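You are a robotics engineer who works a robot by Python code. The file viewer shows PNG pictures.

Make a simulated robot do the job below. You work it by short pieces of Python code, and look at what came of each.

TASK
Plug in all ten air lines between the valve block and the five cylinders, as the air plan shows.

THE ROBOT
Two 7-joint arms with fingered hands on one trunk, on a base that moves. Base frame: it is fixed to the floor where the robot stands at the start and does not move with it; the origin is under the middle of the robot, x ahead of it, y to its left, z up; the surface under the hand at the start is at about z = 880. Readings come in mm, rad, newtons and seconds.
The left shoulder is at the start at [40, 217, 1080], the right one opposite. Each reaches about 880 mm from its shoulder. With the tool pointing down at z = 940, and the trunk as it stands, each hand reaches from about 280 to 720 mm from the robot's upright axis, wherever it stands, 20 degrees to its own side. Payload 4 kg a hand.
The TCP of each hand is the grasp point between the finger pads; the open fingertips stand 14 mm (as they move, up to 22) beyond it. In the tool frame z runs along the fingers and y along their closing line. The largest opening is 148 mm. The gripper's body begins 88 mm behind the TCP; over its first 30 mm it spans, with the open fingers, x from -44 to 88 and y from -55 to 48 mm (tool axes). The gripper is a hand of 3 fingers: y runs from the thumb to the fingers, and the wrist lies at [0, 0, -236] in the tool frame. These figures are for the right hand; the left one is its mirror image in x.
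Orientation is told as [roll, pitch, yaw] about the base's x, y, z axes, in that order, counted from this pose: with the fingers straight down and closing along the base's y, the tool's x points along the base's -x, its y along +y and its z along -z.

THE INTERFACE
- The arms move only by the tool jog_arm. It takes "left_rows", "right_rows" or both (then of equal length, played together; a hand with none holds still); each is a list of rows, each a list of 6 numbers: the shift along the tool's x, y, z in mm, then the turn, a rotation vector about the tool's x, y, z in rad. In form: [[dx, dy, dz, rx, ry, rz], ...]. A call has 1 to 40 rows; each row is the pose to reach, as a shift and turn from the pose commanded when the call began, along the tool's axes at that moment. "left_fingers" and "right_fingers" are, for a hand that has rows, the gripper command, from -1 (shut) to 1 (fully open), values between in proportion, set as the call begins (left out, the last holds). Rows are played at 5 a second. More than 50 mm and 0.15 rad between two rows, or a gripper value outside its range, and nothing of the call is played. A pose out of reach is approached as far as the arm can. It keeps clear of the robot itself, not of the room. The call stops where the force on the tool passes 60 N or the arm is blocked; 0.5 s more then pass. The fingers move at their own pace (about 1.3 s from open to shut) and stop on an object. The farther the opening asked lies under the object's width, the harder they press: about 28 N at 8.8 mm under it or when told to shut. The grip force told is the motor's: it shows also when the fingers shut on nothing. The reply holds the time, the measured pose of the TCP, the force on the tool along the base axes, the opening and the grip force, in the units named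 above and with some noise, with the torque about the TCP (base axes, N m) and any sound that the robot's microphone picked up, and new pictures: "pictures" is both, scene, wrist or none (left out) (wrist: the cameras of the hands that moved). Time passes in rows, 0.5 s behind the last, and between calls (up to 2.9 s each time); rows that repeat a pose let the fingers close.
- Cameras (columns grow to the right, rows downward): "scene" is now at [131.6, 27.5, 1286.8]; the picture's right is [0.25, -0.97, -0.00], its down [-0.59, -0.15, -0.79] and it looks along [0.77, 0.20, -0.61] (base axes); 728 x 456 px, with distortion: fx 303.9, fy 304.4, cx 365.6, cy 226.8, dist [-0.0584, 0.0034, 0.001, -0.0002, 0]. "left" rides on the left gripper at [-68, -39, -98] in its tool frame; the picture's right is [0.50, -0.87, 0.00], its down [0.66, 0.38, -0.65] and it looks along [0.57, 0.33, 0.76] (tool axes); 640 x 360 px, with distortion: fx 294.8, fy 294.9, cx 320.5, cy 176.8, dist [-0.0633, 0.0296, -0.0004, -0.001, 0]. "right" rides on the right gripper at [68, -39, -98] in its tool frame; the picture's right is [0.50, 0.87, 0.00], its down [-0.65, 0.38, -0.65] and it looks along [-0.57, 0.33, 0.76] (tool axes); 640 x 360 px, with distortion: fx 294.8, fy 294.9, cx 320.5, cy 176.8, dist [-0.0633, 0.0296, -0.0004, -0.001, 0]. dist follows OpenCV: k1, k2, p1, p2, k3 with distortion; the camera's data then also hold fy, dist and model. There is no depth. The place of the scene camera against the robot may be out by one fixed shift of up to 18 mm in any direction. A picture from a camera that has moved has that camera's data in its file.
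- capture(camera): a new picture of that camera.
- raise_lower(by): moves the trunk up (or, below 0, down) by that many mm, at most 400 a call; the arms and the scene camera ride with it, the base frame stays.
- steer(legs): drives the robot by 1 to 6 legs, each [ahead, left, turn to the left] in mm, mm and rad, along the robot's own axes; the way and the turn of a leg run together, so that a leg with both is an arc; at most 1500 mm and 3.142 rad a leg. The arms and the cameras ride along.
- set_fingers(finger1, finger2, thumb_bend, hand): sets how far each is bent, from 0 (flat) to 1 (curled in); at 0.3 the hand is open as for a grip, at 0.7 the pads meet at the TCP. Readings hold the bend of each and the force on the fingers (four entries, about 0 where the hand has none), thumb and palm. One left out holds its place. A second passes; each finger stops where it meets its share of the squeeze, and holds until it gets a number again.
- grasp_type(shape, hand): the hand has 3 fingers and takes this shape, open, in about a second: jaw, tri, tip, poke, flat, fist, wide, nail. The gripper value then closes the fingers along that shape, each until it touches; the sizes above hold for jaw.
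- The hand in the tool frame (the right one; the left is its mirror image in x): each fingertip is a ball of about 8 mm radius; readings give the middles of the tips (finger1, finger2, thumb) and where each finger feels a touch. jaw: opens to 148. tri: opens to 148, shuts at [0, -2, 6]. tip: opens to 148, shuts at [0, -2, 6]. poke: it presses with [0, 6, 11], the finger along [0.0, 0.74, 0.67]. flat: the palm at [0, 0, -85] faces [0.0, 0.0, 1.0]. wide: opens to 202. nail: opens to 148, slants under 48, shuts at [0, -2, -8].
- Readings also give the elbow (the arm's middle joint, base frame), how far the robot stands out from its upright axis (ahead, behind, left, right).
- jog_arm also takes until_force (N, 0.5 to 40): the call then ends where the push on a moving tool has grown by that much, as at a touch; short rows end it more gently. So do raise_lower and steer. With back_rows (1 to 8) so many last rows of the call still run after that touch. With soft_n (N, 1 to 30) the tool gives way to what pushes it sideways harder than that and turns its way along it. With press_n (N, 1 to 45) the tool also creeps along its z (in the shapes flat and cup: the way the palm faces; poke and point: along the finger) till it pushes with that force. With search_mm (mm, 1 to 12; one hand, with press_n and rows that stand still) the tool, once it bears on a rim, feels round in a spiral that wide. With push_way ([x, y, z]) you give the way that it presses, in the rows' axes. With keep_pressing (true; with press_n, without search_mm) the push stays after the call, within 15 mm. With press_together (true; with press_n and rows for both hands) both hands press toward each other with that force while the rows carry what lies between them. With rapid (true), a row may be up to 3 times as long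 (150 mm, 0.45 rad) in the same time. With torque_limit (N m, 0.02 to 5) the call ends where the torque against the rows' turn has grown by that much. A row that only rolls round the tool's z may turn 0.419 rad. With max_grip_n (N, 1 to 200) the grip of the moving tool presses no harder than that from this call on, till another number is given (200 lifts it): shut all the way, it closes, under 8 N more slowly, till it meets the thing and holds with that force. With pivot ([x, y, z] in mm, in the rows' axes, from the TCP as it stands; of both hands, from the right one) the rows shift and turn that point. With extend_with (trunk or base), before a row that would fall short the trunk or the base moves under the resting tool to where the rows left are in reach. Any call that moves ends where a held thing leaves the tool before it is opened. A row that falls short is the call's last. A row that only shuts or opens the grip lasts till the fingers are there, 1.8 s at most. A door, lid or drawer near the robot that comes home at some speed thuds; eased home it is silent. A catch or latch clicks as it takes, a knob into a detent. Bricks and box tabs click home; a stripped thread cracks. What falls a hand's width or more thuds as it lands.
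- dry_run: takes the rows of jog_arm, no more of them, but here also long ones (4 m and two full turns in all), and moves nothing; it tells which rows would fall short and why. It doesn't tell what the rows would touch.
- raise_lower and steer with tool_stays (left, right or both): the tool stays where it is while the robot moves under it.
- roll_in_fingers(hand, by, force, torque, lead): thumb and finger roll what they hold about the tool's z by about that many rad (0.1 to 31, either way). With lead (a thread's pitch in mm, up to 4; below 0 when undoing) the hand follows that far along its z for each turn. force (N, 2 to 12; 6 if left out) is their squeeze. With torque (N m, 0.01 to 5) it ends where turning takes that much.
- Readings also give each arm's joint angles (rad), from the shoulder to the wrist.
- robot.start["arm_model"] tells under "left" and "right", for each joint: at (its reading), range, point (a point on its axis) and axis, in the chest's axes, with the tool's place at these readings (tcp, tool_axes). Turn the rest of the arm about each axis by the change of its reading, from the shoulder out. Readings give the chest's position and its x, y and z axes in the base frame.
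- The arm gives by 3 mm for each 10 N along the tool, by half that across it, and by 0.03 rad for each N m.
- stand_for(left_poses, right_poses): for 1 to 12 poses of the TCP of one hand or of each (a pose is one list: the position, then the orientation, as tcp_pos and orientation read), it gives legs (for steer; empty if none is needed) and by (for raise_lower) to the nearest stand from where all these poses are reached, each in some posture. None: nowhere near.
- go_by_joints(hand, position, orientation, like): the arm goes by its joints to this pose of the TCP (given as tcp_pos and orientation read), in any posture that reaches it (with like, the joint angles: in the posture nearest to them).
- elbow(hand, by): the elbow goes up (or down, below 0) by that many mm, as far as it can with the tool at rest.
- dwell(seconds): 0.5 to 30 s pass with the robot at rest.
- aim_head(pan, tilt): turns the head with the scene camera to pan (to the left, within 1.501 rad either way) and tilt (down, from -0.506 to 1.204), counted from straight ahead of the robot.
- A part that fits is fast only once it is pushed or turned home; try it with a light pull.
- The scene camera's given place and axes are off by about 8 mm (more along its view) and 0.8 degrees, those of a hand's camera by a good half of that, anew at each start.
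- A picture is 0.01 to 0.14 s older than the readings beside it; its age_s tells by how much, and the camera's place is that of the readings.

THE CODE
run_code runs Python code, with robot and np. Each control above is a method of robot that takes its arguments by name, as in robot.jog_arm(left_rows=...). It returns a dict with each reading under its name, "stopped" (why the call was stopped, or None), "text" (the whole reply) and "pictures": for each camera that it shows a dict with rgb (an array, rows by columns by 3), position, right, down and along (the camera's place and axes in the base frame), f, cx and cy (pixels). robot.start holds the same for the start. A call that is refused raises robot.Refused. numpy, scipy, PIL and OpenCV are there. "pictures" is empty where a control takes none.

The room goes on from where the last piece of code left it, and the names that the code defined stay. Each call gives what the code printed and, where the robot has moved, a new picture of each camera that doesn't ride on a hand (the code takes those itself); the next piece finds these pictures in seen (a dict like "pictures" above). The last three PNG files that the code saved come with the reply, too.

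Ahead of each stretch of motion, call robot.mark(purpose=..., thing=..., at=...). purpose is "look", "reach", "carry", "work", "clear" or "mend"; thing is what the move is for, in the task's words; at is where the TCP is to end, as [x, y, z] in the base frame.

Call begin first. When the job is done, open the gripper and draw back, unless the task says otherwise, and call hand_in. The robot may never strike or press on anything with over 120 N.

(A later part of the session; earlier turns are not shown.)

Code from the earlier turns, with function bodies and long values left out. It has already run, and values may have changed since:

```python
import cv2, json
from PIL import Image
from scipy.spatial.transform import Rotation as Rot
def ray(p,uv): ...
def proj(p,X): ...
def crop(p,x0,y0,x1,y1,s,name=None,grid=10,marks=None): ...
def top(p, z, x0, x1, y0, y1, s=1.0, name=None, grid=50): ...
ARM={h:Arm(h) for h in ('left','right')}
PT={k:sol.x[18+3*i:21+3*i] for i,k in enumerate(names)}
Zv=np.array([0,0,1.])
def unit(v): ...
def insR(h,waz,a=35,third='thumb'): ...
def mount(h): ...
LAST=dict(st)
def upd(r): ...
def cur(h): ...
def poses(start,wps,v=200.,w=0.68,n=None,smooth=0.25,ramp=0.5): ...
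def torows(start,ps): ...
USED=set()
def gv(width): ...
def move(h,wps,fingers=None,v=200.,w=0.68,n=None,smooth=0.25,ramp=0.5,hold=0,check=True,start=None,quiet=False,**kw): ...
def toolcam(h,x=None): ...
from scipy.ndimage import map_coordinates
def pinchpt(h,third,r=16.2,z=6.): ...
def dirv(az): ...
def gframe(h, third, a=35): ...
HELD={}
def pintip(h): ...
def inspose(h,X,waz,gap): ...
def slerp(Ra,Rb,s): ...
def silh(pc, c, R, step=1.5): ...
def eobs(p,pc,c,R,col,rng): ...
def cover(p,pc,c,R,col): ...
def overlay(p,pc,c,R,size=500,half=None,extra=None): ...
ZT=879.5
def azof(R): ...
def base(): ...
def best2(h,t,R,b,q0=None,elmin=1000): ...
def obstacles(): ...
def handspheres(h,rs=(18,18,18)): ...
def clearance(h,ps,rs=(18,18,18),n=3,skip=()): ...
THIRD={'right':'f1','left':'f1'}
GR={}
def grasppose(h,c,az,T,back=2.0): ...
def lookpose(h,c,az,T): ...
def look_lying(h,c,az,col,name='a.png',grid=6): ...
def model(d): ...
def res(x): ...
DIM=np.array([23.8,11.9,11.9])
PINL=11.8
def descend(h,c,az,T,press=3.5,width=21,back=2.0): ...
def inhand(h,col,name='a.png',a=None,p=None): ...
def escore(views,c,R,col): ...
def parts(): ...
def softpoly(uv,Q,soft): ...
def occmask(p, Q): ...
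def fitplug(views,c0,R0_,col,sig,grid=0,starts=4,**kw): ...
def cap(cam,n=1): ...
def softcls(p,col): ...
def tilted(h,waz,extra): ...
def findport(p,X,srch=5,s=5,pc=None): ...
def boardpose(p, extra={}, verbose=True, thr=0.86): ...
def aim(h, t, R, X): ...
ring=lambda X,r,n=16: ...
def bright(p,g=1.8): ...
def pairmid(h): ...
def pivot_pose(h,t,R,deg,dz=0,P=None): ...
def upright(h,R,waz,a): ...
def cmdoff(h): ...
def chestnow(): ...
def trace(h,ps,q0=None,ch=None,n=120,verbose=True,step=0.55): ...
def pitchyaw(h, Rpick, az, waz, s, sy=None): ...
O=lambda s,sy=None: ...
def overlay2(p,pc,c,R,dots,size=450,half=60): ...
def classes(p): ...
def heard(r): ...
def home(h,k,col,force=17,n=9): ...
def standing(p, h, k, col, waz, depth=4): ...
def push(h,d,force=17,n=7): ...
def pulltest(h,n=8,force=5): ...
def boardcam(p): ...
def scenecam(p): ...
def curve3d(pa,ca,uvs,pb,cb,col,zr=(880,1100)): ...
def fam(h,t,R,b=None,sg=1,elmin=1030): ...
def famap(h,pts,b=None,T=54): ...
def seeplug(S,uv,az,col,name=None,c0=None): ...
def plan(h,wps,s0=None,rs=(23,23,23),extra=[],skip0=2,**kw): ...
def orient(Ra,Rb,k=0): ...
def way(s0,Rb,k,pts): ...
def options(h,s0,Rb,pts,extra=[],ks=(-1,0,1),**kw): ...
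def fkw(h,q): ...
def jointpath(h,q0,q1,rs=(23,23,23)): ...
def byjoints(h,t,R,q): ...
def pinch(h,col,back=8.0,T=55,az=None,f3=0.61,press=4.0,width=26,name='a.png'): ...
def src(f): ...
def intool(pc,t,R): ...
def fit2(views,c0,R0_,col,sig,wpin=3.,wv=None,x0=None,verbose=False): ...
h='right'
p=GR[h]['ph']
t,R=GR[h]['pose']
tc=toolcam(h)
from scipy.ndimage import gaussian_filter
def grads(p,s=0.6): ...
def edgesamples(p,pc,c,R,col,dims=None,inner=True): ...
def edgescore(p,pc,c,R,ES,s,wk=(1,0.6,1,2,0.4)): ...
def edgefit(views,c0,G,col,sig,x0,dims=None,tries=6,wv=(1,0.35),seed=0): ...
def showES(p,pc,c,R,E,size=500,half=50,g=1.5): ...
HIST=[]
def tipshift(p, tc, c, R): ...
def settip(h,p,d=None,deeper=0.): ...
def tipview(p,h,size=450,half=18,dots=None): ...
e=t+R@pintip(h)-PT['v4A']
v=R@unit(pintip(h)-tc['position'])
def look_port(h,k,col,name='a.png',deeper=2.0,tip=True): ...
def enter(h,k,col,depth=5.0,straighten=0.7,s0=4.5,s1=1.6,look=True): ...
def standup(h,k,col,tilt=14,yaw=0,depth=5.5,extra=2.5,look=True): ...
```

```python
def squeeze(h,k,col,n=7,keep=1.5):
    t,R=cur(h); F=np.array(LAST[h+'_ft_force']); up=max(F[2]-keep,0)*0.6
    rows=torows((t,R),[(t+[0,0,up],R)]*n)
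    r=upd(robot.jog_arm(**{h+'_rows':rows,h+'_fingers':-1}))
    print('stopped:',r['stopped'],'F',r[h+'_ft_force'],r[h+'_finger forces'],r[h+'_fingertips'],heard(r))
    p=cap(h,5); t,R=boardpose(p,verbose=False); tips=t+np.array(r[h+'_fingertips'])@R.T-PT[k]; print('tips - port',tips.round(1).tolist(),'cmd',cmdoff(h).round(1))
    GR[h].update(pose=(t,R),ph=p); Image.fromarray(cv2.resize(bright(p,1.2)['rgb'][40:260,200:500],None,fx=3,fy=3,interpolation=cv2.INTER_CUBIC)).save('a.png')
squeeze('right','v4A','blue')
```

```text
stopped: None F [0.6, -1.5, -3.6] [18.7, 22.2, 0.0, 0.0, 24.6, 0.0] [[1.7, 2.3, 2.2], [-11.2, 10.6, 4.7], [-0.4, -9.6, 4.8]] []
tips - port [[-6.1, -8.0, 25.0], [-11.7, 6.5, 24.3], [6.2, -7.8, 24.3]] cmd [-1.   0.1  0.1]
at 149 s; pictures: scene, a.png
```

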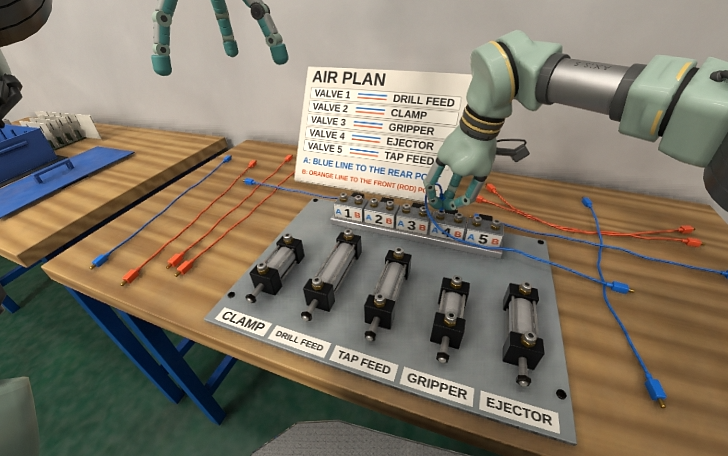

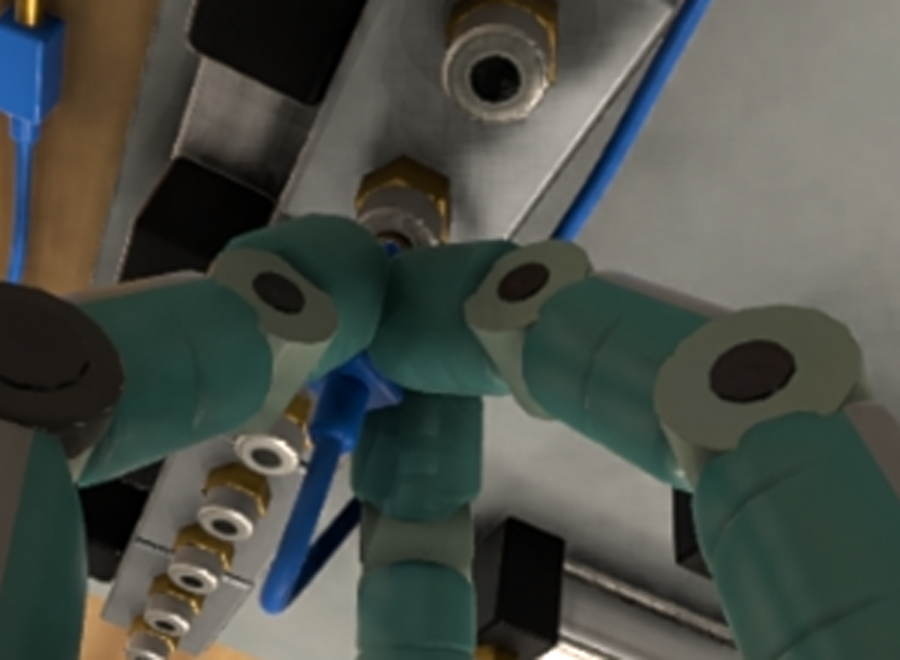

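```python
def afterpush(h,k):
    p=cap(h,5); t,R=boardpose(p,verbose=False); tips=t+np.array(LAST[h+'_fingertips'])@R.T-PT[k]; print('tips - port',tips.round(1).tolist(),'cmd',cmdoff(h).round(1))
    GR[h].update(pose=(t,R),ph=p); S=cap('scene',6); uv=proj(scenecam(S),PT[k]+[0,0,10]).round().astype(int)
    Image.fromarray(np.hstack([cv2.resize(bright(p,1.2)['rgb'][60:240,230:450],None,fx=3,fy=3,interpolation=cv2.INTER_CUBIC),crop(bright(S,1.3),uv[0]-22,uv[1]-22,uv[0]+23,uv[1]+23,12,grid=0)])).save('a.png')
r=push('right',[0.3,-0.5,0],17,n=8); afterpush('right','v4A')
```

```text
stopped: None t 151.1 dz -8.3 F [-2.6, -3.2, 15.7] [22.6, 28.0, 0.0, 0.0, 29.6, 0.1] ['heard: snap']
tips - port [[-5.9, -8.8, 17.4], [-10.2, 4.5, 17.1], [5.8, -9.4, 17.3]] cmd [ 0.7  0.4 -9. ]
at 151 s; pictures: scene, a.png
```

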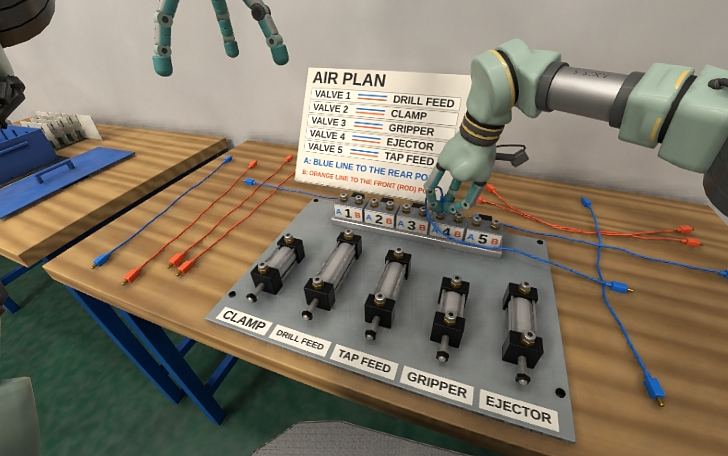

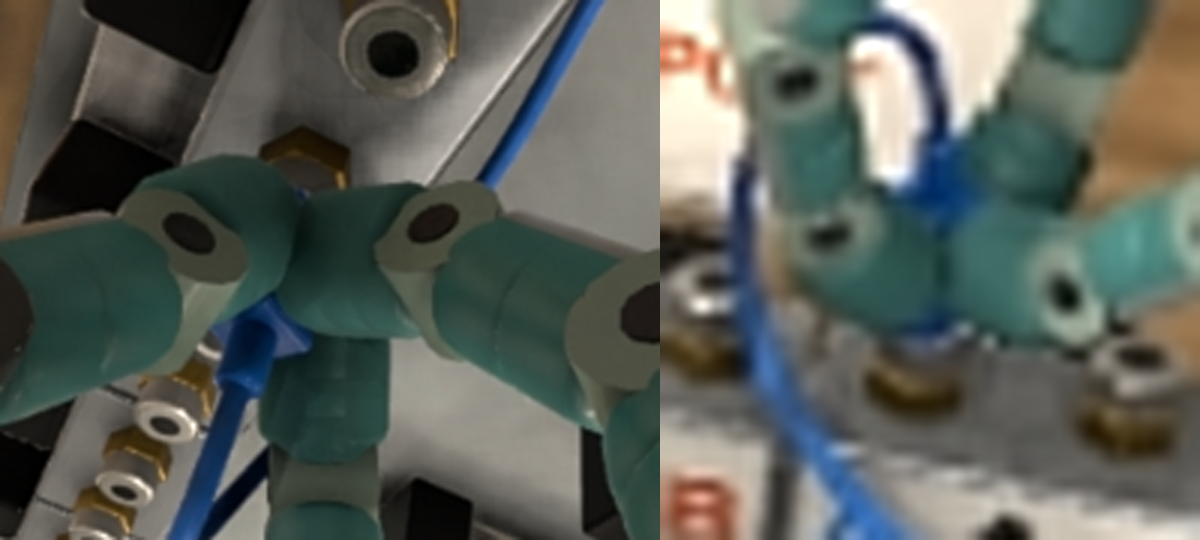

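```python
USED.add('v4A'); h='right'
S=cap('scene',6); c2,az2=seeplug(S,(620,287),-95,'blue','b.png')
pcS=scenecam(S); top(bright(S,1.1),ZT+4,430,1000,-520,100,1.3,'a.png')
for T in (55,50):
    print(T,fam(h,*lookpose(h,c2,az2,T)),fam(h,*lookpose(h,c2,az2,T),sg=-1)); print(best2(h,*grasppose(h,c2,az2,T),(121,100,0,0)))
for waz in (-80,-95,-110,-125):
    Rn=insR(h,waz,35,'f1'); print(waz,fam(h,PT['c5r']+[0,0,35],Rn),fam(h,PT['c5r']+[0,0,22],insR(h,waz,14,'f1')))
print(LAST['right_joint angles'],ARM[h].lim.round(2).tolist())
```

```text
plug [ 681.2 -214.3  885.5] az -99.1 87.3
55 (0.3001801571947813, array([ 1.84068093,  0.19123238, -2.25864667,  1.18309366, -2.56215984,  2.49394742, -0.5419452 ])) (0.3069833258959589, array([ 1.84068093,  0.19123238, -2.25864667,  1.18309366,  2.53915484, -2.49418323, -1.72380493]))
 [+1] 0.29 [1.8, 0.2, -2.3, 1.2, -2.5, 2.4, -0.5] E[510, -180, 1150] [-1] 0.33 [1.8, 0.3, -2.2, 1.2, 2.5, -2.5, -1.7] E[520, -190, 1140] D561
50 (0.3547385197141941, array([ 1.85662104,  0.24120797, -2.21089148,  1.21701345, -2.50425911,  2.43239479, -0.4943092 ])) (0.3547385197141941, array([ 1.85662104,  0.24120797, -2.21089148,  1.21701345,  2.50464575, -2.4326306 , -1.76857762]))
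 [+1] 0.35 [1.8, 0.3, -2.2, 1.3, -2.5, 2.4, -0.4] E[510, -200, 1160] [-1] 0.37 [1.8, 0.3, -2.1, 1.3, 2.4, -2.5, -1.7] E[510, -210, 1140] D556
-80 (0.7955499042232963, array([ 1.85721984,  0.81187478, -1.7038192 ,  1.7177201 , -1.30728796,  1.44970039, -0.28968479])) (0.7534485962020498, array([ 1.93658131,  0.65860245, -1.73979017,  1.7598214 , -1.6233389 ,  1.65779013, -0.13265177]))
-95 (0.6441217063515763, array([ 1.96414513,  0.86723251, -1.82644276,  1.86914829, -1.30892031,  1.20377245,  0.10117516])) (0.6896298229939668, array([ 2.01007402,  0.67037253, -1.8313566 ,  1.82364018, -1.58620705,  1.52668325,  0.20001125]))
-110 (0.5017837987378027, array([ 2.14293489,  0.86925352, -2.03975537,  2.0114862 , -1.35140718,  0.95086585,  0.53599954])) (0.6303411696737153, array([ 2.079811  ,  0.66760205, -1.91420048,  1.88292883, -1.57828259,  1.42196429,  0.53622527]))
-125 (0.3764791655457813, array([ 2.22629851,  0.85197923, -2.1128341 ,  2.13679083, -1.59379099,  0.86371034,  1.06634633])) (0.5795379289565881, array([ 2.14205093,  0.6503187 , -1.98523496,  1.93373207, -1.59318711,  1.34732861,  0.87356089]))
[1.927, 0.169, -1.836, 1.134, -1.635, 1.532, 0.649] [[-1.15, 2.97], [-0.4, 2.57], [-2.57, 2.57], [0.03, 2.51], [-2.86, 2.86], [-2.86, 2.86], [-3.0, 3.0]]
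at 151 s; pictures: b.png, a.png
```

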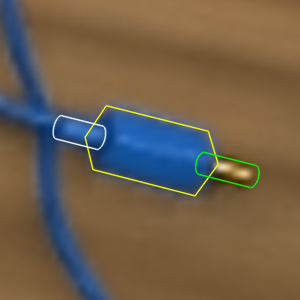

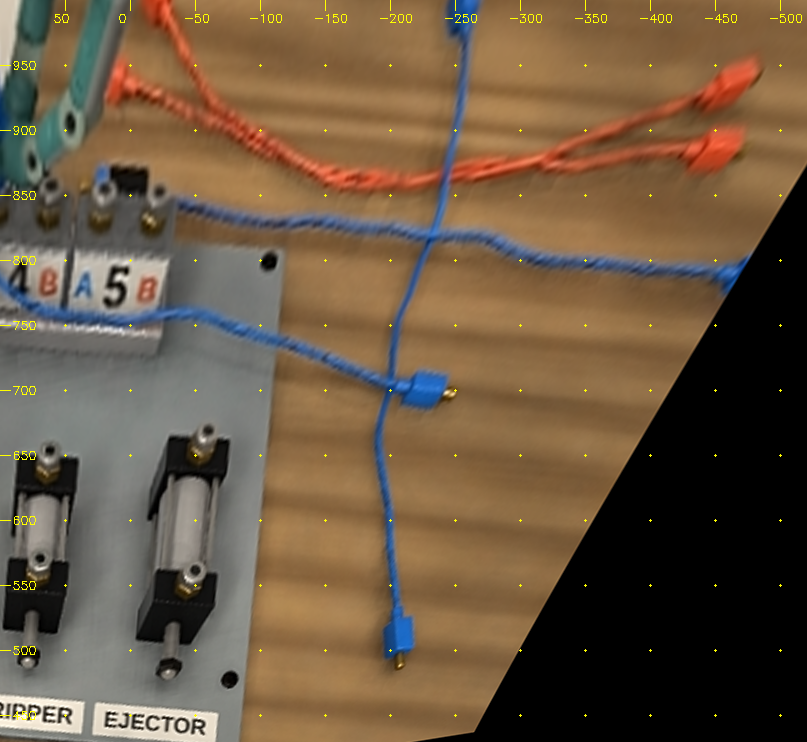

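```python
def release(h,k,width=32,up=60,side=(0,0,0),Rend=None,v=120):
    t,R=cur(h); off=cmdoff(h); s0=(t+off,R); base=t+[0,0,-0.5]
    ps=[(base,R)]*3+poses((base,R),[(base+[0,0,25]-R[:,2]*[1,1,0]*12,R),(base+[0,0,up]+np.array(side),R if Rend is None else Rend)],v=v,smooth=0.15,ramp=0.4)
    rows=torows(s0,ps); d=robot.dry_run(**{h+'_rows':rows})
    if not d['text'].startswith('every'): print(d['text']); raise RuntimeError
    r=upd(robot.jog_arm(**{h+'_rows':rows,h+'_fingers':gv(width)})); print('stopped:',r['stopped'],'t',r['clock'],'F',r[h+'_ft_force'],r[h+'_finger forces'],heard(r)); return r
def seated(h,k,col,waz,name='a.png',p=None):
    p=cap(h,5) if p is None else p; pc=boardcam(p); w=dirv(waz); Rw=np.c_[-Zv,np.cross(w,-Zv),w]; cw=PT[k]+[0,0,DIM[0]/2]
    S=cap('scene',6); ps_=scenecam(S); uv=proj(ps_,PT[k]+[0,0,10]).round().astype(int); ims=[cv2.resize(bright(p,1.2)['rgb'],(800,450),interpolation=cv2.INTER_CUBIC)]
    u=proj(pc,cw)
    if 0<u[0]<640 and 0<u[1]<360:
        c,Rh,info=fitplug([(p,pc)],cw,Rw,col,[3,.3,.3,.4,.02,.02],starts=3); print('gap under the plug',(c-cw).round(1),info); ims.append(overlay(bright(p,1.3),pc,cw,Rh,450))
    ims.append(crop(bright(S,1.3),uv[0]-15,uv[1]-15,uv[0]+15,uv[1]+15,15,grid=0))
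    Image.fromarray(np.hstack(ims)).save(name)
robot.mark(purpose='clear',thing='blue air line in valve 4 port A',at=[730,85,1040])
release('right','v4A',up=65,side=(-10,-14,0)); seated('right','v4A','blue',-130)
```

```text
stopped: None t 153.1 F [-0.5, -0.4, 0.5] [0.1, 0.0, 0.1, 0.1, 0.0, 0.1] []
gap under the plug [ 0.1 -0.1  2.4] {'x': [-2.38, 0.15, 0.03, 0.05, -0.01, 0.02], 'n': '', 'rms': 118.9}
at 153 s; pictures: scene, a.png
```

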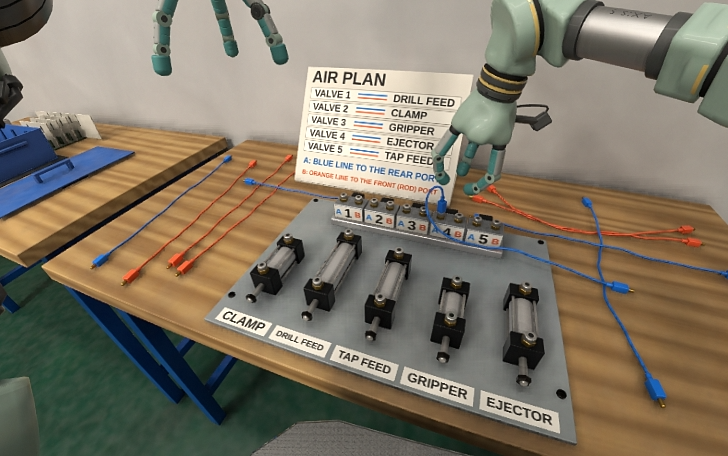

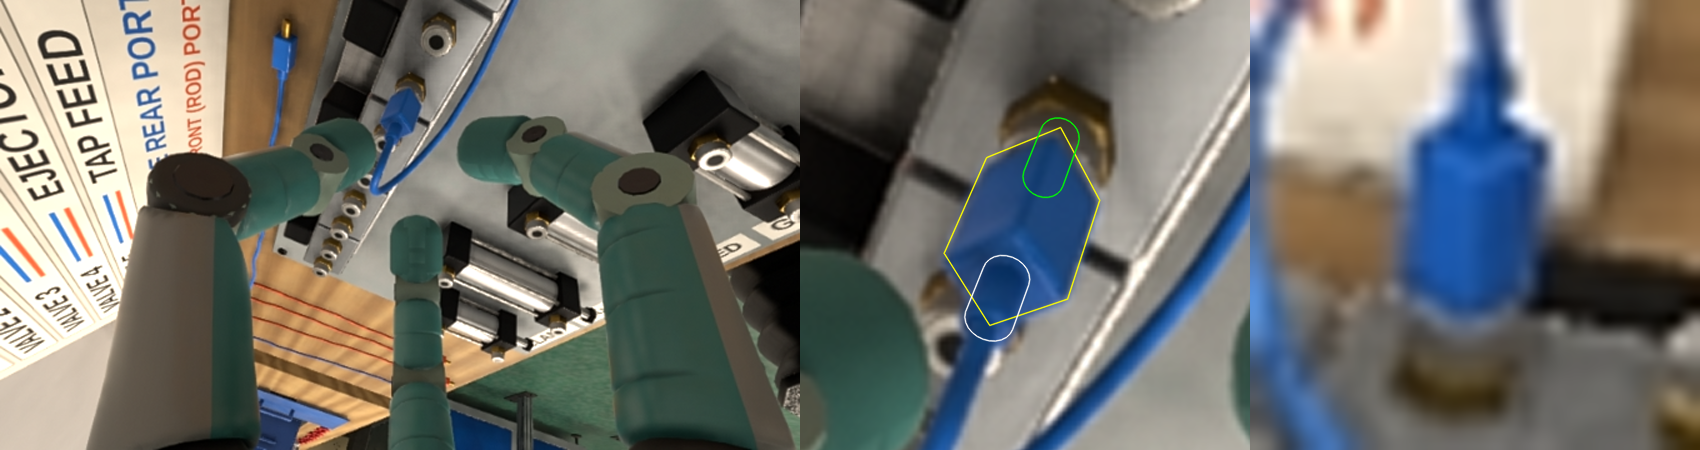

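```python
S=cap('scene',6); c2,az2=seeplug(S,(620,287),-99,'blue')
T=52; tl,Rl=lookpose(h,c2,az2,T); s0=cur(h); print(s0[0].round(),tl.round())
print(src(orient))
pts=[((715,-40,1045),0.3),((690,-150,985),0.8),(tl,1.0)]
options(h,s0,Rl,pts,extra=[grasppose(h,c2,az2,T,8)])
ps=plan(h,way(s0,Rl,0,pts),extra=[grasppose(h,c2,az2,T,8)])
```

```text
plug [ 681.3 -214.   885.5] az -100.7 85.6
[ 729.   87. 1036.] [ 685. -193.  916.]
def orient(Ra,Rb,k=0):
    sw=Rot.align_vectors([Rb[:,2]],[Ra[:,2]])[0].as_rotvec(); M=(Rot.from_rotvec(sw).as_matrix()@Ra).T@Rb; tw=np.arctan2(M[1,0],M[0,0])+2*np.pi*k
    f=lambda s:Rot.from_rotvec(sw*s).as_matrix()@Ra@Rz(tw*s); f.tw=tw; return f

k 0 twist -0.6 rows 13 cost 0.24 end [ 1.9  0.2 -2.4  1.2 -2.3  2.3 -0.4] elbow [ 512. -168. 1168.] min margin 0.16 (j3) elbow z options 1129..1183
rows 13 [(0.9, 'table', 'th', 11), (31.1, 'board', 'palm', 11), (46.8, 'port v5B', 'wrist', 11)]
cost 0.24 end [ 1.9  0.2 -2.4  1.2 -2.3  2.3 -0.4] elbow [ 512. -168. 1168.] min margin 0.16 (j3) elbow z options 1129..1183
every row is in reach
at 153 s; pictures: scene
```

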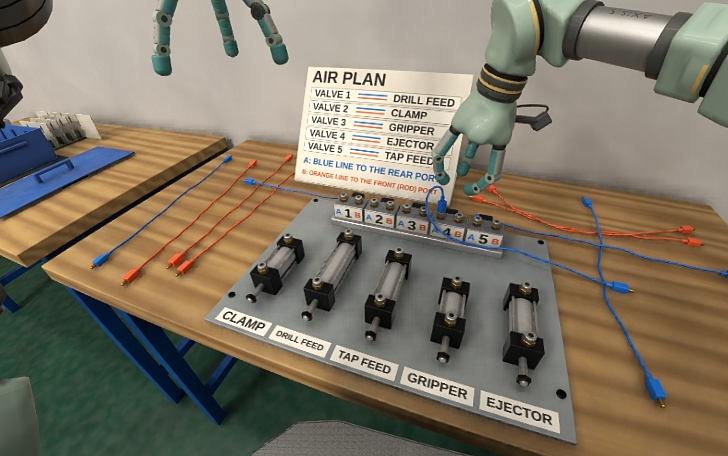

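```python
robot.mark(purpose='reach',thing='other plug of the blue air line from valve 4',at=tl.round().tolist())
r=move(h,way(s0,Rl,0,pts),fingers=gv(30)); look_lying(h,c2,az2,'blue')
```

```text
stopped: None | t 156.2 | chest [124.8, 100.2, 1077.7]
tcp_pos [684.5, -193.2, 916.3]; orientation [0.572, 0.747, 2.14]; ft_force [0.3, 0.6, 0.5]; wrist_torque [-0.01, -0.01, 0.03]; grip_width 30.2; gripper_force 0.2; bend [0.62, 0.62, 0.62]; finger forces [0.0, 0.0, 0.0, 0.0, 0.0, 0.0]; fingertips [[19.8, 11.1, 5.4], [-20.2, 11.9, 5.7], [-0.3, -23.3, 6.0]]; joint angles [1.922, 0.171, -2.386, 1.21, -2.262, 2.286, -0.38]; elbow [509.7, -158.5, 1181.6]
  * right joints allow a turn about the tool's z of: [3.665, -2.618]
plug [ 680.4 -215.9  885.7] az -98.2 {'x': [2.04, -0.55, 0.3, 0.01, 0.0, 0.04], 'n': '', 'rms': 210.3}
at 156 s; pictures: scene, a.png
```

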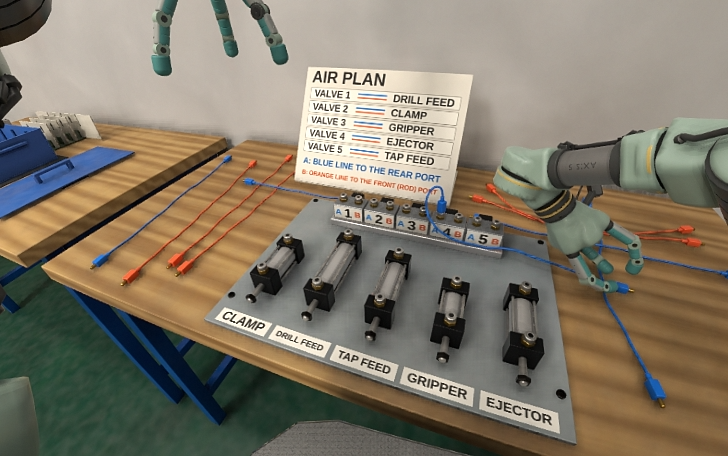

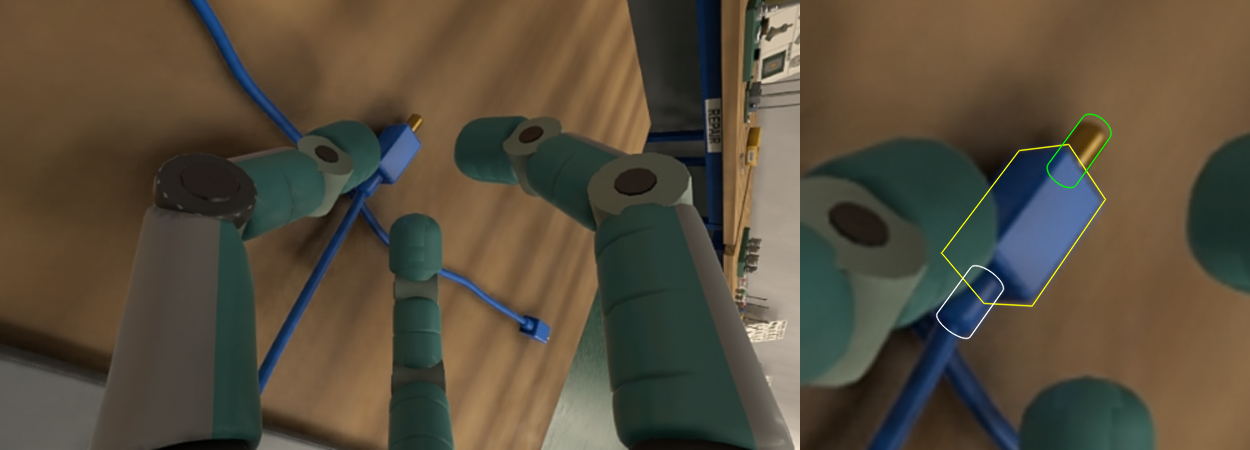

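```python
robot.mark(purpose='reach',thing='other plug of the blue air line from valve 4',at=grasppose(h,GR[h]['c'],GR[h]['az'],52,8)[0].round().tolist())
_=pinch(h,'blue',back=7.5,T=52)
```

```text
down None F [1.7, -2.1, 8.6] [0.1, 0.0, 0.0, 0.1, 6.7, 0.1] tip heights [9.9 9. ] [None, None, [-5.5, -21.2, 14.3]]
shut F [0.0, 0.9, 3.4] [0.0, 11.0, 0.0, 0.0, 15.3, 0.0] [[21.4, 11.6, 5.6], [-5.2, 10.1, 4.0], [0.7, -11.8, 5.3]]
pinch in plug frame [-4.  -0.4  1.3] turn [-0.2   0.08  0.02] third [11.4 -3.9 22.9] pair gap 22.7 pin [10.1  5.7 28.6]  203.5
at 159 s; pictures: scene, a.png
```

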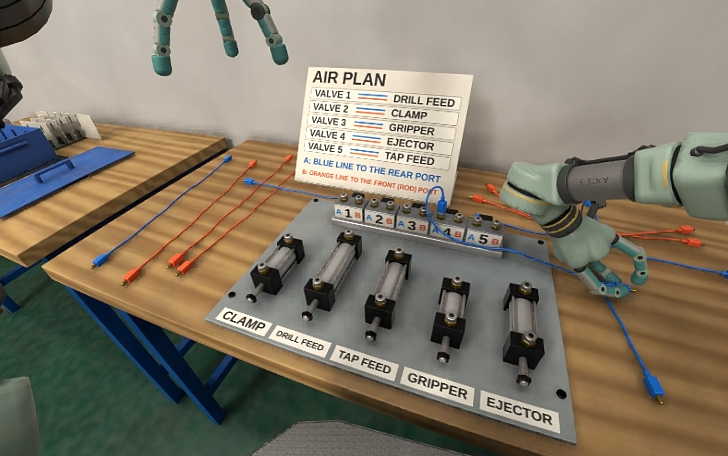

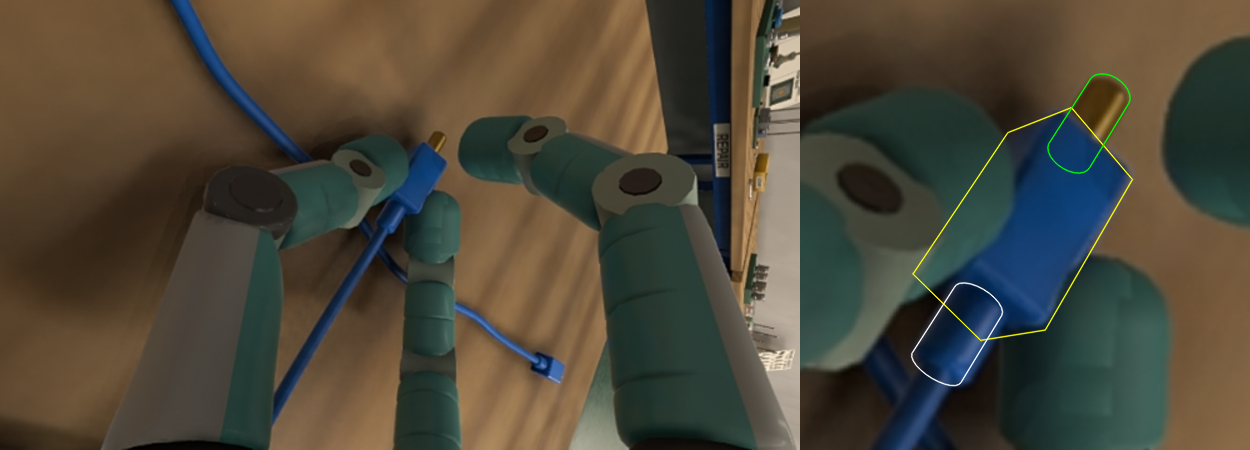

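```python
k='c5r'; s0=cur(h); ti,Ri=inspose(h,PT[k],-112,11); print(ti.round(),np.degrees(np.arccos(-Ri[2,2])))
pts=[(s0[0]+[0,3,30],0.0),((660,-160,985),0.45),(ti+[5,-25,22],0.95),(ti,1.0)]
ps=plan(h,way(s0,Ri,0,pts),rs=(24,12,12),v=160,extra=[(ti-[0,0,15],Ri),(PT[k]+[0,0,20],insR(h,-112,14,'f1'))],skip0=3)
```

```text
[591. -35. 985.] 33.07577814990484
rows 15 [(6.8, 'port c5r', 'f1', 12), (13.7, 'cyl5', 'f1', 12), (56.7, 'board', 'f1', 12)]
cost 0.78 end [ 1.9  0.7 -1.7  1.9 -1.7  1.6  0.6] elbow [ 440. -329. 1184.] min margin 0.18 (j3) elbow z options 1015..1327
every row is in reach
at 159 s; pictures: scene
```

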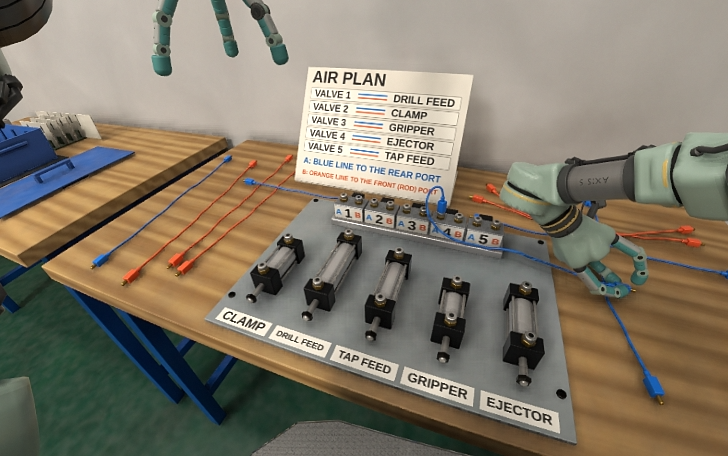

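```python
robot.mark(purpose='carry',thing='blue air line from valve 4, to the rear port of the ejector',at=ti.round().tolist())
r=move(h,way(s0,Ri,0,pts),v=160); _=look_port(h,k,'blue')
```

```text
stopped: None | t 163.5 | chest [123.4, 97.8, 1079.3]
tcp_pos [590.9, -36.6, 985.3]; orientation [-0.297, -0.507, 1.573]; ft_force [-1.0, 0.5, 0.9]; wrist_torque [0.0, -0.03, 0.01]; grip_width 18.2; gripper_force 10.0; bend [0.61, 0.7, 0.68]; finger forces [0.0, 10.2, 0.0, 0.0, 9.9, 0.0]; fingertips [[21.4, 11.6, 5.6], [-5.4, 10.5, 3.7], [-0.1, -12.9, 6.8]]; joint angles [1.599, 0.908, -1.232, 2.124, -1.957, 1.548, 0.871]; elbow [407.4, -388.4, 1098.2]
  * right_touch: [-, [-4.4, 5.3, 5.2], [-1.2, -8.5, 5.5]]
  * right joints allow a turn about the tool's z of: [2.793, -3.84]
pinch in plug frame [-4.5 -0.7  1.6] turn [-0.24  0.06 -0.01] third [11.4 -4.7 23.5] pair gap 24.2 pin [ 9.9  6.3 29.3]  170.4
ports {'c2f': [0.2, -0.1], 'c5r': [-0.0, 0.2], 'v3B': [0.1, 0.0], 'v4B': [-0.1, -0.2], 'v5A': [-0.0, -0.2]} shift [ 0.6 -1.2 -0.3] [-0.0024  0.0008 -0.0018]
tip (0.5, 1.3, [0.4, 2.2, 4.9]) pin - port [-0.4 -0.1  8.2] axis [-0.047 -0.005 -0.999] tilt 33.0 port seen True
at 164 s; pictures: scene, a.png
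```

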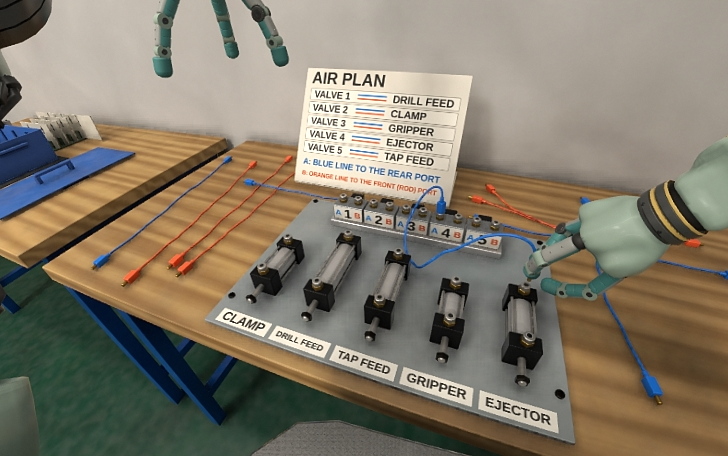

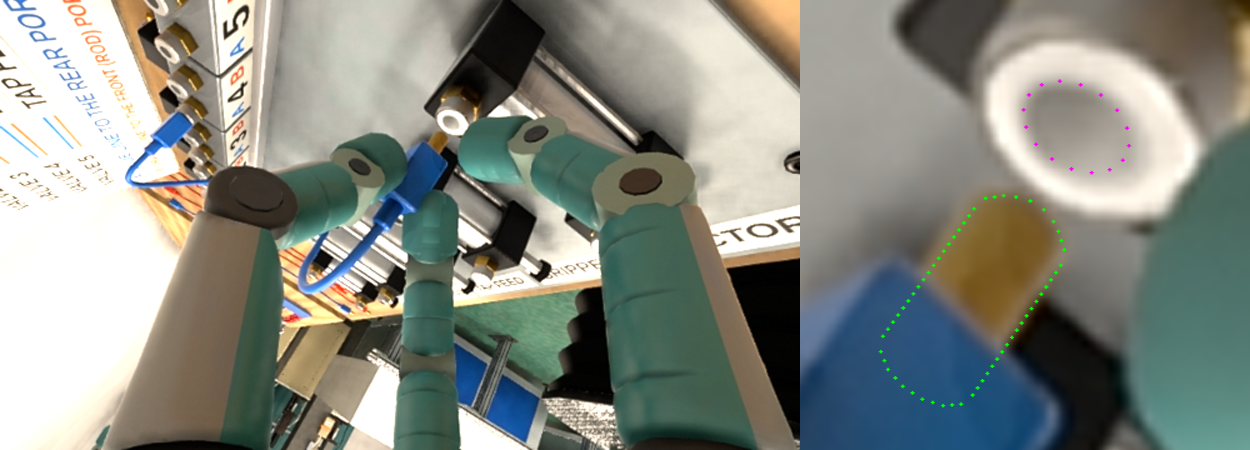

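```python
robot.mark(purpose='work',thing='blue air line, plug into the rear port of the ejector',at=[591,-35,965])
_=enter(h,k,'blue')
```

```text
rows 11 stopped: stopped in row 11 (right hand) F [-0.3, 0.5, 1.4] [0.0, 11.1, 0.0, 0.0, 10.4, 0.1] []
pinch in plug frame [-4.6 -0.6  0.9] turn [-0.23  0.09 -0.04] third [11.5 -4.6 23.5] pair gap 22.9 pin [ 9.   6.2 28.9]  166.0
ports {'c4f': [0.0, 0.0], 'c4r': [0.0, 0.1], 'v4B': [0.1, 0.1], 'v5A': [-0.2, -0.2]} shift [ 0.6 -1.9  0.4] [ 0.0002  0.     -0.0008]
pin - port [ 0.4  1.7 -3.1] axis [-0.03   0.04  -0.999] tilt 34.0 port seen False
at 167 s; pictures: scene, a.png
```

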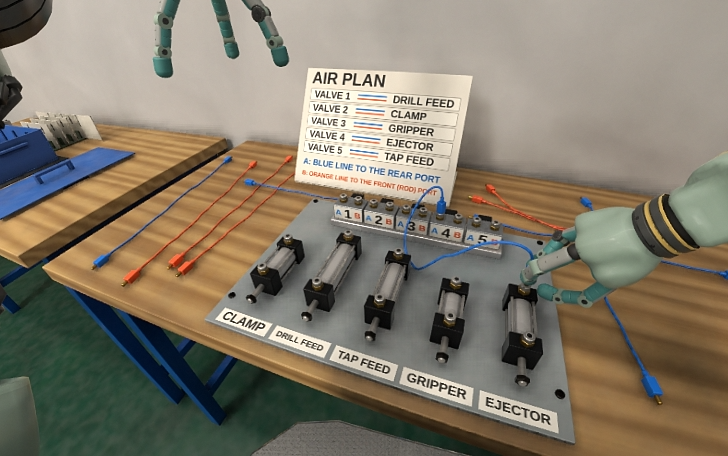

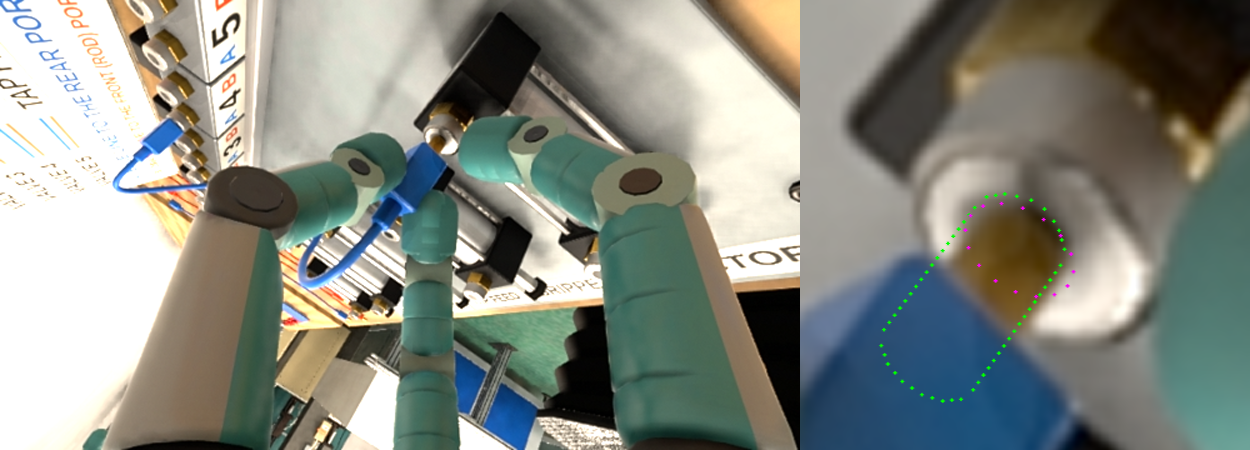

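```python
def inport(h,k):
    t,R=GR[h]['pose']; v=R@unit(pintip(h)-toolcam(h)['position']); e=t+R@pintip(h)-PT[k]; s=-(e[:2]@v[:2])/(v[:2]@v[:2])
    settip(h,None,np.zeros(2),s); GR[h]['e']=t+R@pintip(h)-PT[k]; print('in the port:',GR[h]['e'].round(1),'moved along the view',round(s,1))
inport(h,k); _=standup(h,k,'blue',depth=5.0,extra=2.0); inport(h,k)
```

```text
in the port: [ 0.5  0.  -1.7] moved along the view -2.2
shift of the pinch [-0.7  0.9 -5.3] waz -111
stopped: None F [3.5, -1.2, 4.7] [0.0, 10.4, 0.0, 0.0, 13.0, 0.0] []
pinch in plug frame [-3.1 -0.4  0.8] turn [-0.17 -0.17 -0.04] third [ 9.4 -4.7 26.4] pair gap 23.1 pin [ 5.   2.3 29.5]  153.8
ports {'c3f': [-0.2, -0.0], 'c4r': [-0.0, 0.1], 'v1B': [0.2, 0.1], 'v2A': [-0.0, 0.0], 'v2B': [0.1, 0.1], 'v3A': [-0.2, -0.0], 'v3B': [-0.2, -0.1], 'v4B': [0.1, -0.1], 'v5A': [0.2, -0.1]} shift [-0.2 -0.3 -0.9] [ 0.0007  0.0018 -0.0008]
pin - port [ 0.6 -1.9 -3.7] axis [-0.073 -0.144 -0.987] tilt 15.0 port seen False
in the port: [-0.2 -0.1 -6.3] moved along the view 3.3
at 169 s; pictures: scene, a.png
```

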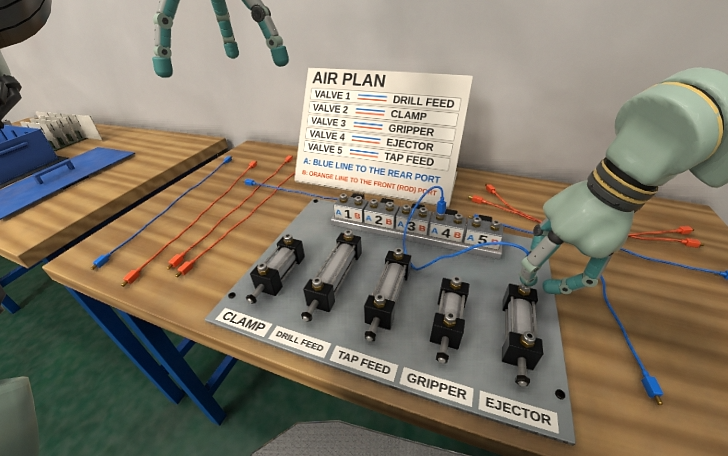

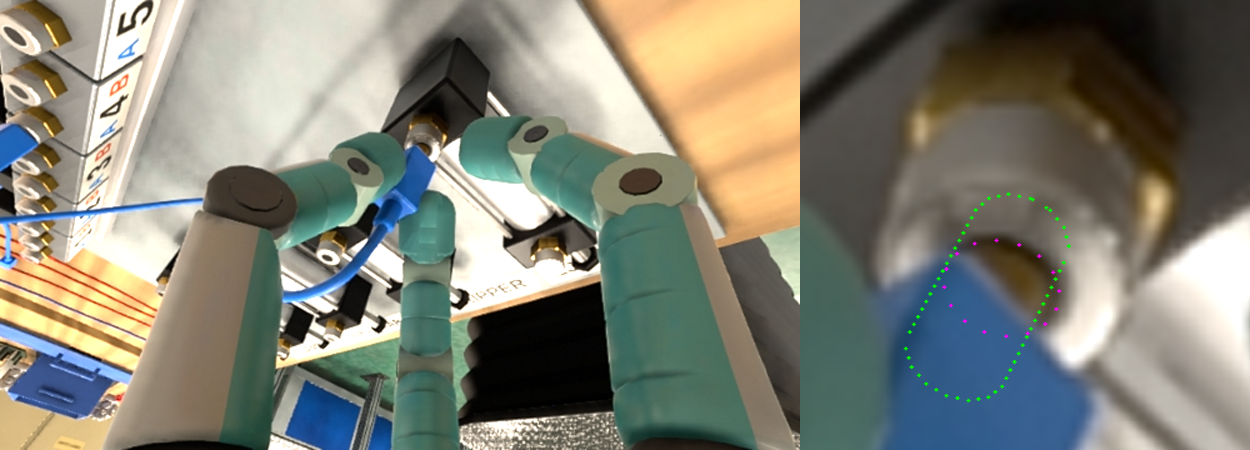

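```python
def squeeze(h,k,col,n=7,keep=2.5,d=None):
    t,R=GR[h]['pose']; F=np.array(LAST[h+'_ft_force']); up=max(F[2]-keep,0)*0.6
    c,Rh=HELD[h]; P=pairmid(h); off=Rh.T@(P-c); A=t+R@(P-Rh[:,2]*off[2])-PT[k]
    if d is None:
        d=-A[:2]*0.5+F[:2]*0.2; d=d*min(1,2./max(np.linalg.norm(d),1e-6))
    print('pinch - port',A.round(1),'shift',np.round(d,1),round(up,1))
    rows=torows((t,R),[(t+np.r_[d,up],R)]*n)
    r=upd(robot.jog_arm(**{h+'_rows':rows,h+'_fingers':-1}))
    print('stopped:',r['stopped'],'F',r[h+'_ft_force'],r[h+'_finger forces'],r[h+'_fingertips'],heard(r))
    p=cap(h,5); t,R=boardpose(p,verbose=False); tips=t+np.array(r[h+'_fingertips'])@R.T-PT[k]; print('tips - port',tips.round(1).tolist(),'cmd',cmdoff(h).round(1))
    GR[h].update(pose=(t,R),ph=p,tips=tips); Image.fromarray(cv2.resize(bright(p,1.2)['rgb'][60:240,230:450],None,fx=2.5,fy=2.5,interpolation=cv2.INTER_CUBIC)).save('a.png')
squeeze(h,k,'blue')
```

```text
pinch - port [ 3.3  4.  23.9] shift [-0.8 -1.8] 1.3
stopped: None F [1.0, -2.1, -1.4] [14.5, 17.2, 0.1, 0.0, 20.7, 0.0] [[3.0, 2.0, 3.7], [-9.1, 8.5, 5.6], [-0.1, -11.0, 6.2]] []
tips - port [[-3.1, -9.3, 21.5], [-11.3, 1.9, 21.4], [9.4, -3.8, 21.4]] cmd [-0.4 -1.4  0.2]
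at 171 s; pictures: scene, a.png
```

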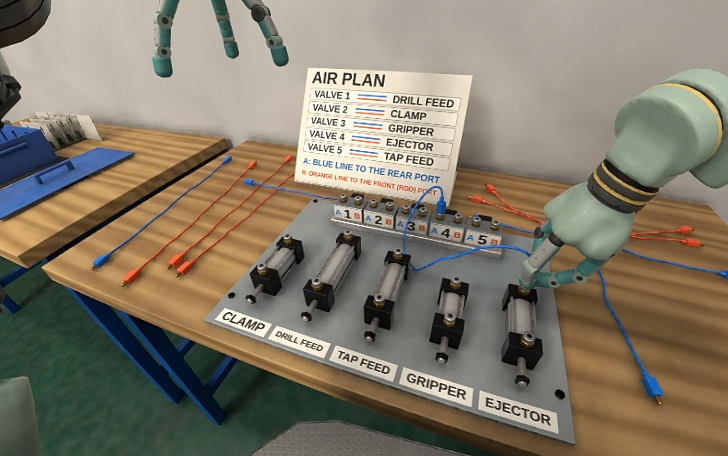

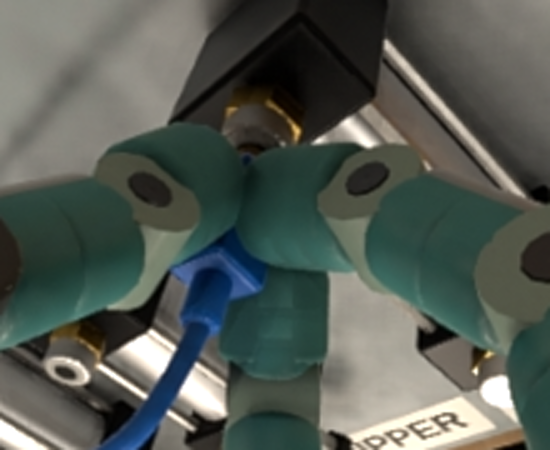

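```python
r=push(h,[0.3,-0.4,0],17,n=7); afterpush(h,k)
```

```text
stopped: None t 172.3 dz -4.0 F [-1.0, -5.5, 17.0] [25.7, 26.5, 0.0, 0.0, 31.2, 0.1] []
tips - port [[-2.8, -10.5, 19.3], [-11.6, 0.8, 17.9], [10.0, -5.1, 19.2]] cmd [-1.8  1.5 -7. ]
at 172 s; pictures: scene, a.png
```

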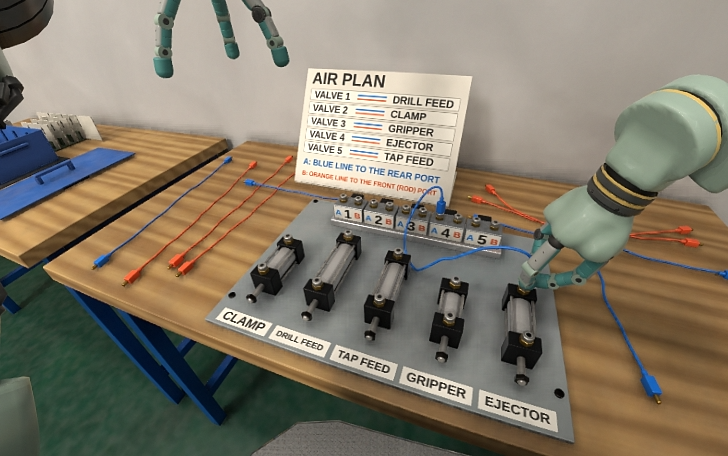

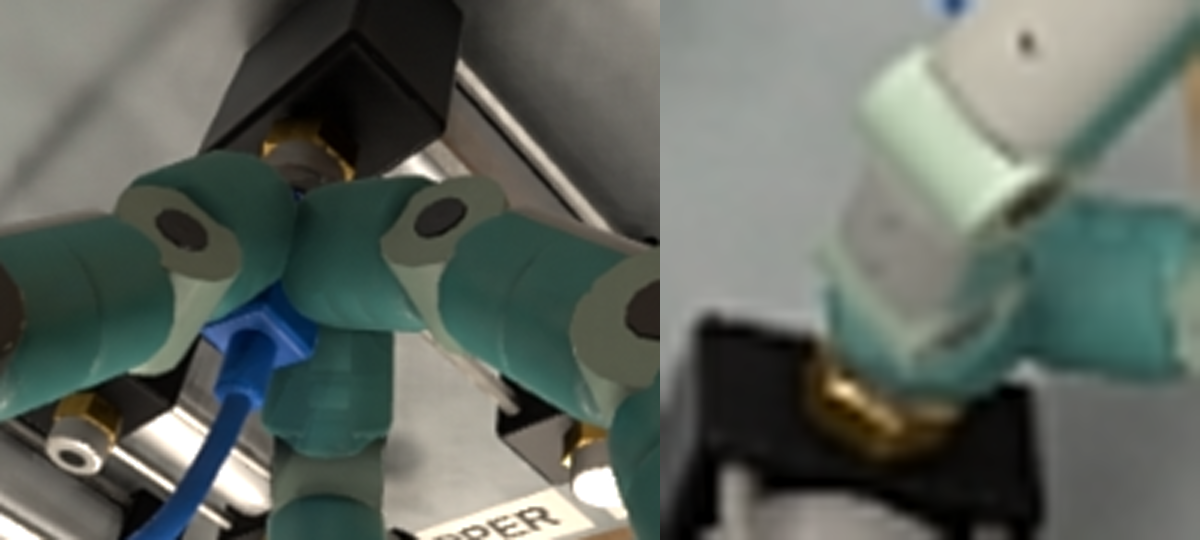

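```python
r=push(h,[-0.3,-2.2,0],19,n=6); afterpush(h,k)
```

```text
stopped: None t 173.8 dz -4.4 F [1.0, -5.1, 17.5] [25.3, 24.2, 0.0, 0.0, 29.3, 0.0] ['heard: snap']
tips - port [[-2.9, -10.7, 13.1], [-12.2, -2.5, 12.4], [10.4, -6.1, 13.7]] cmd [-0.7  0.8 -8.2]
at 174 s; pictures: scene, a.png
```

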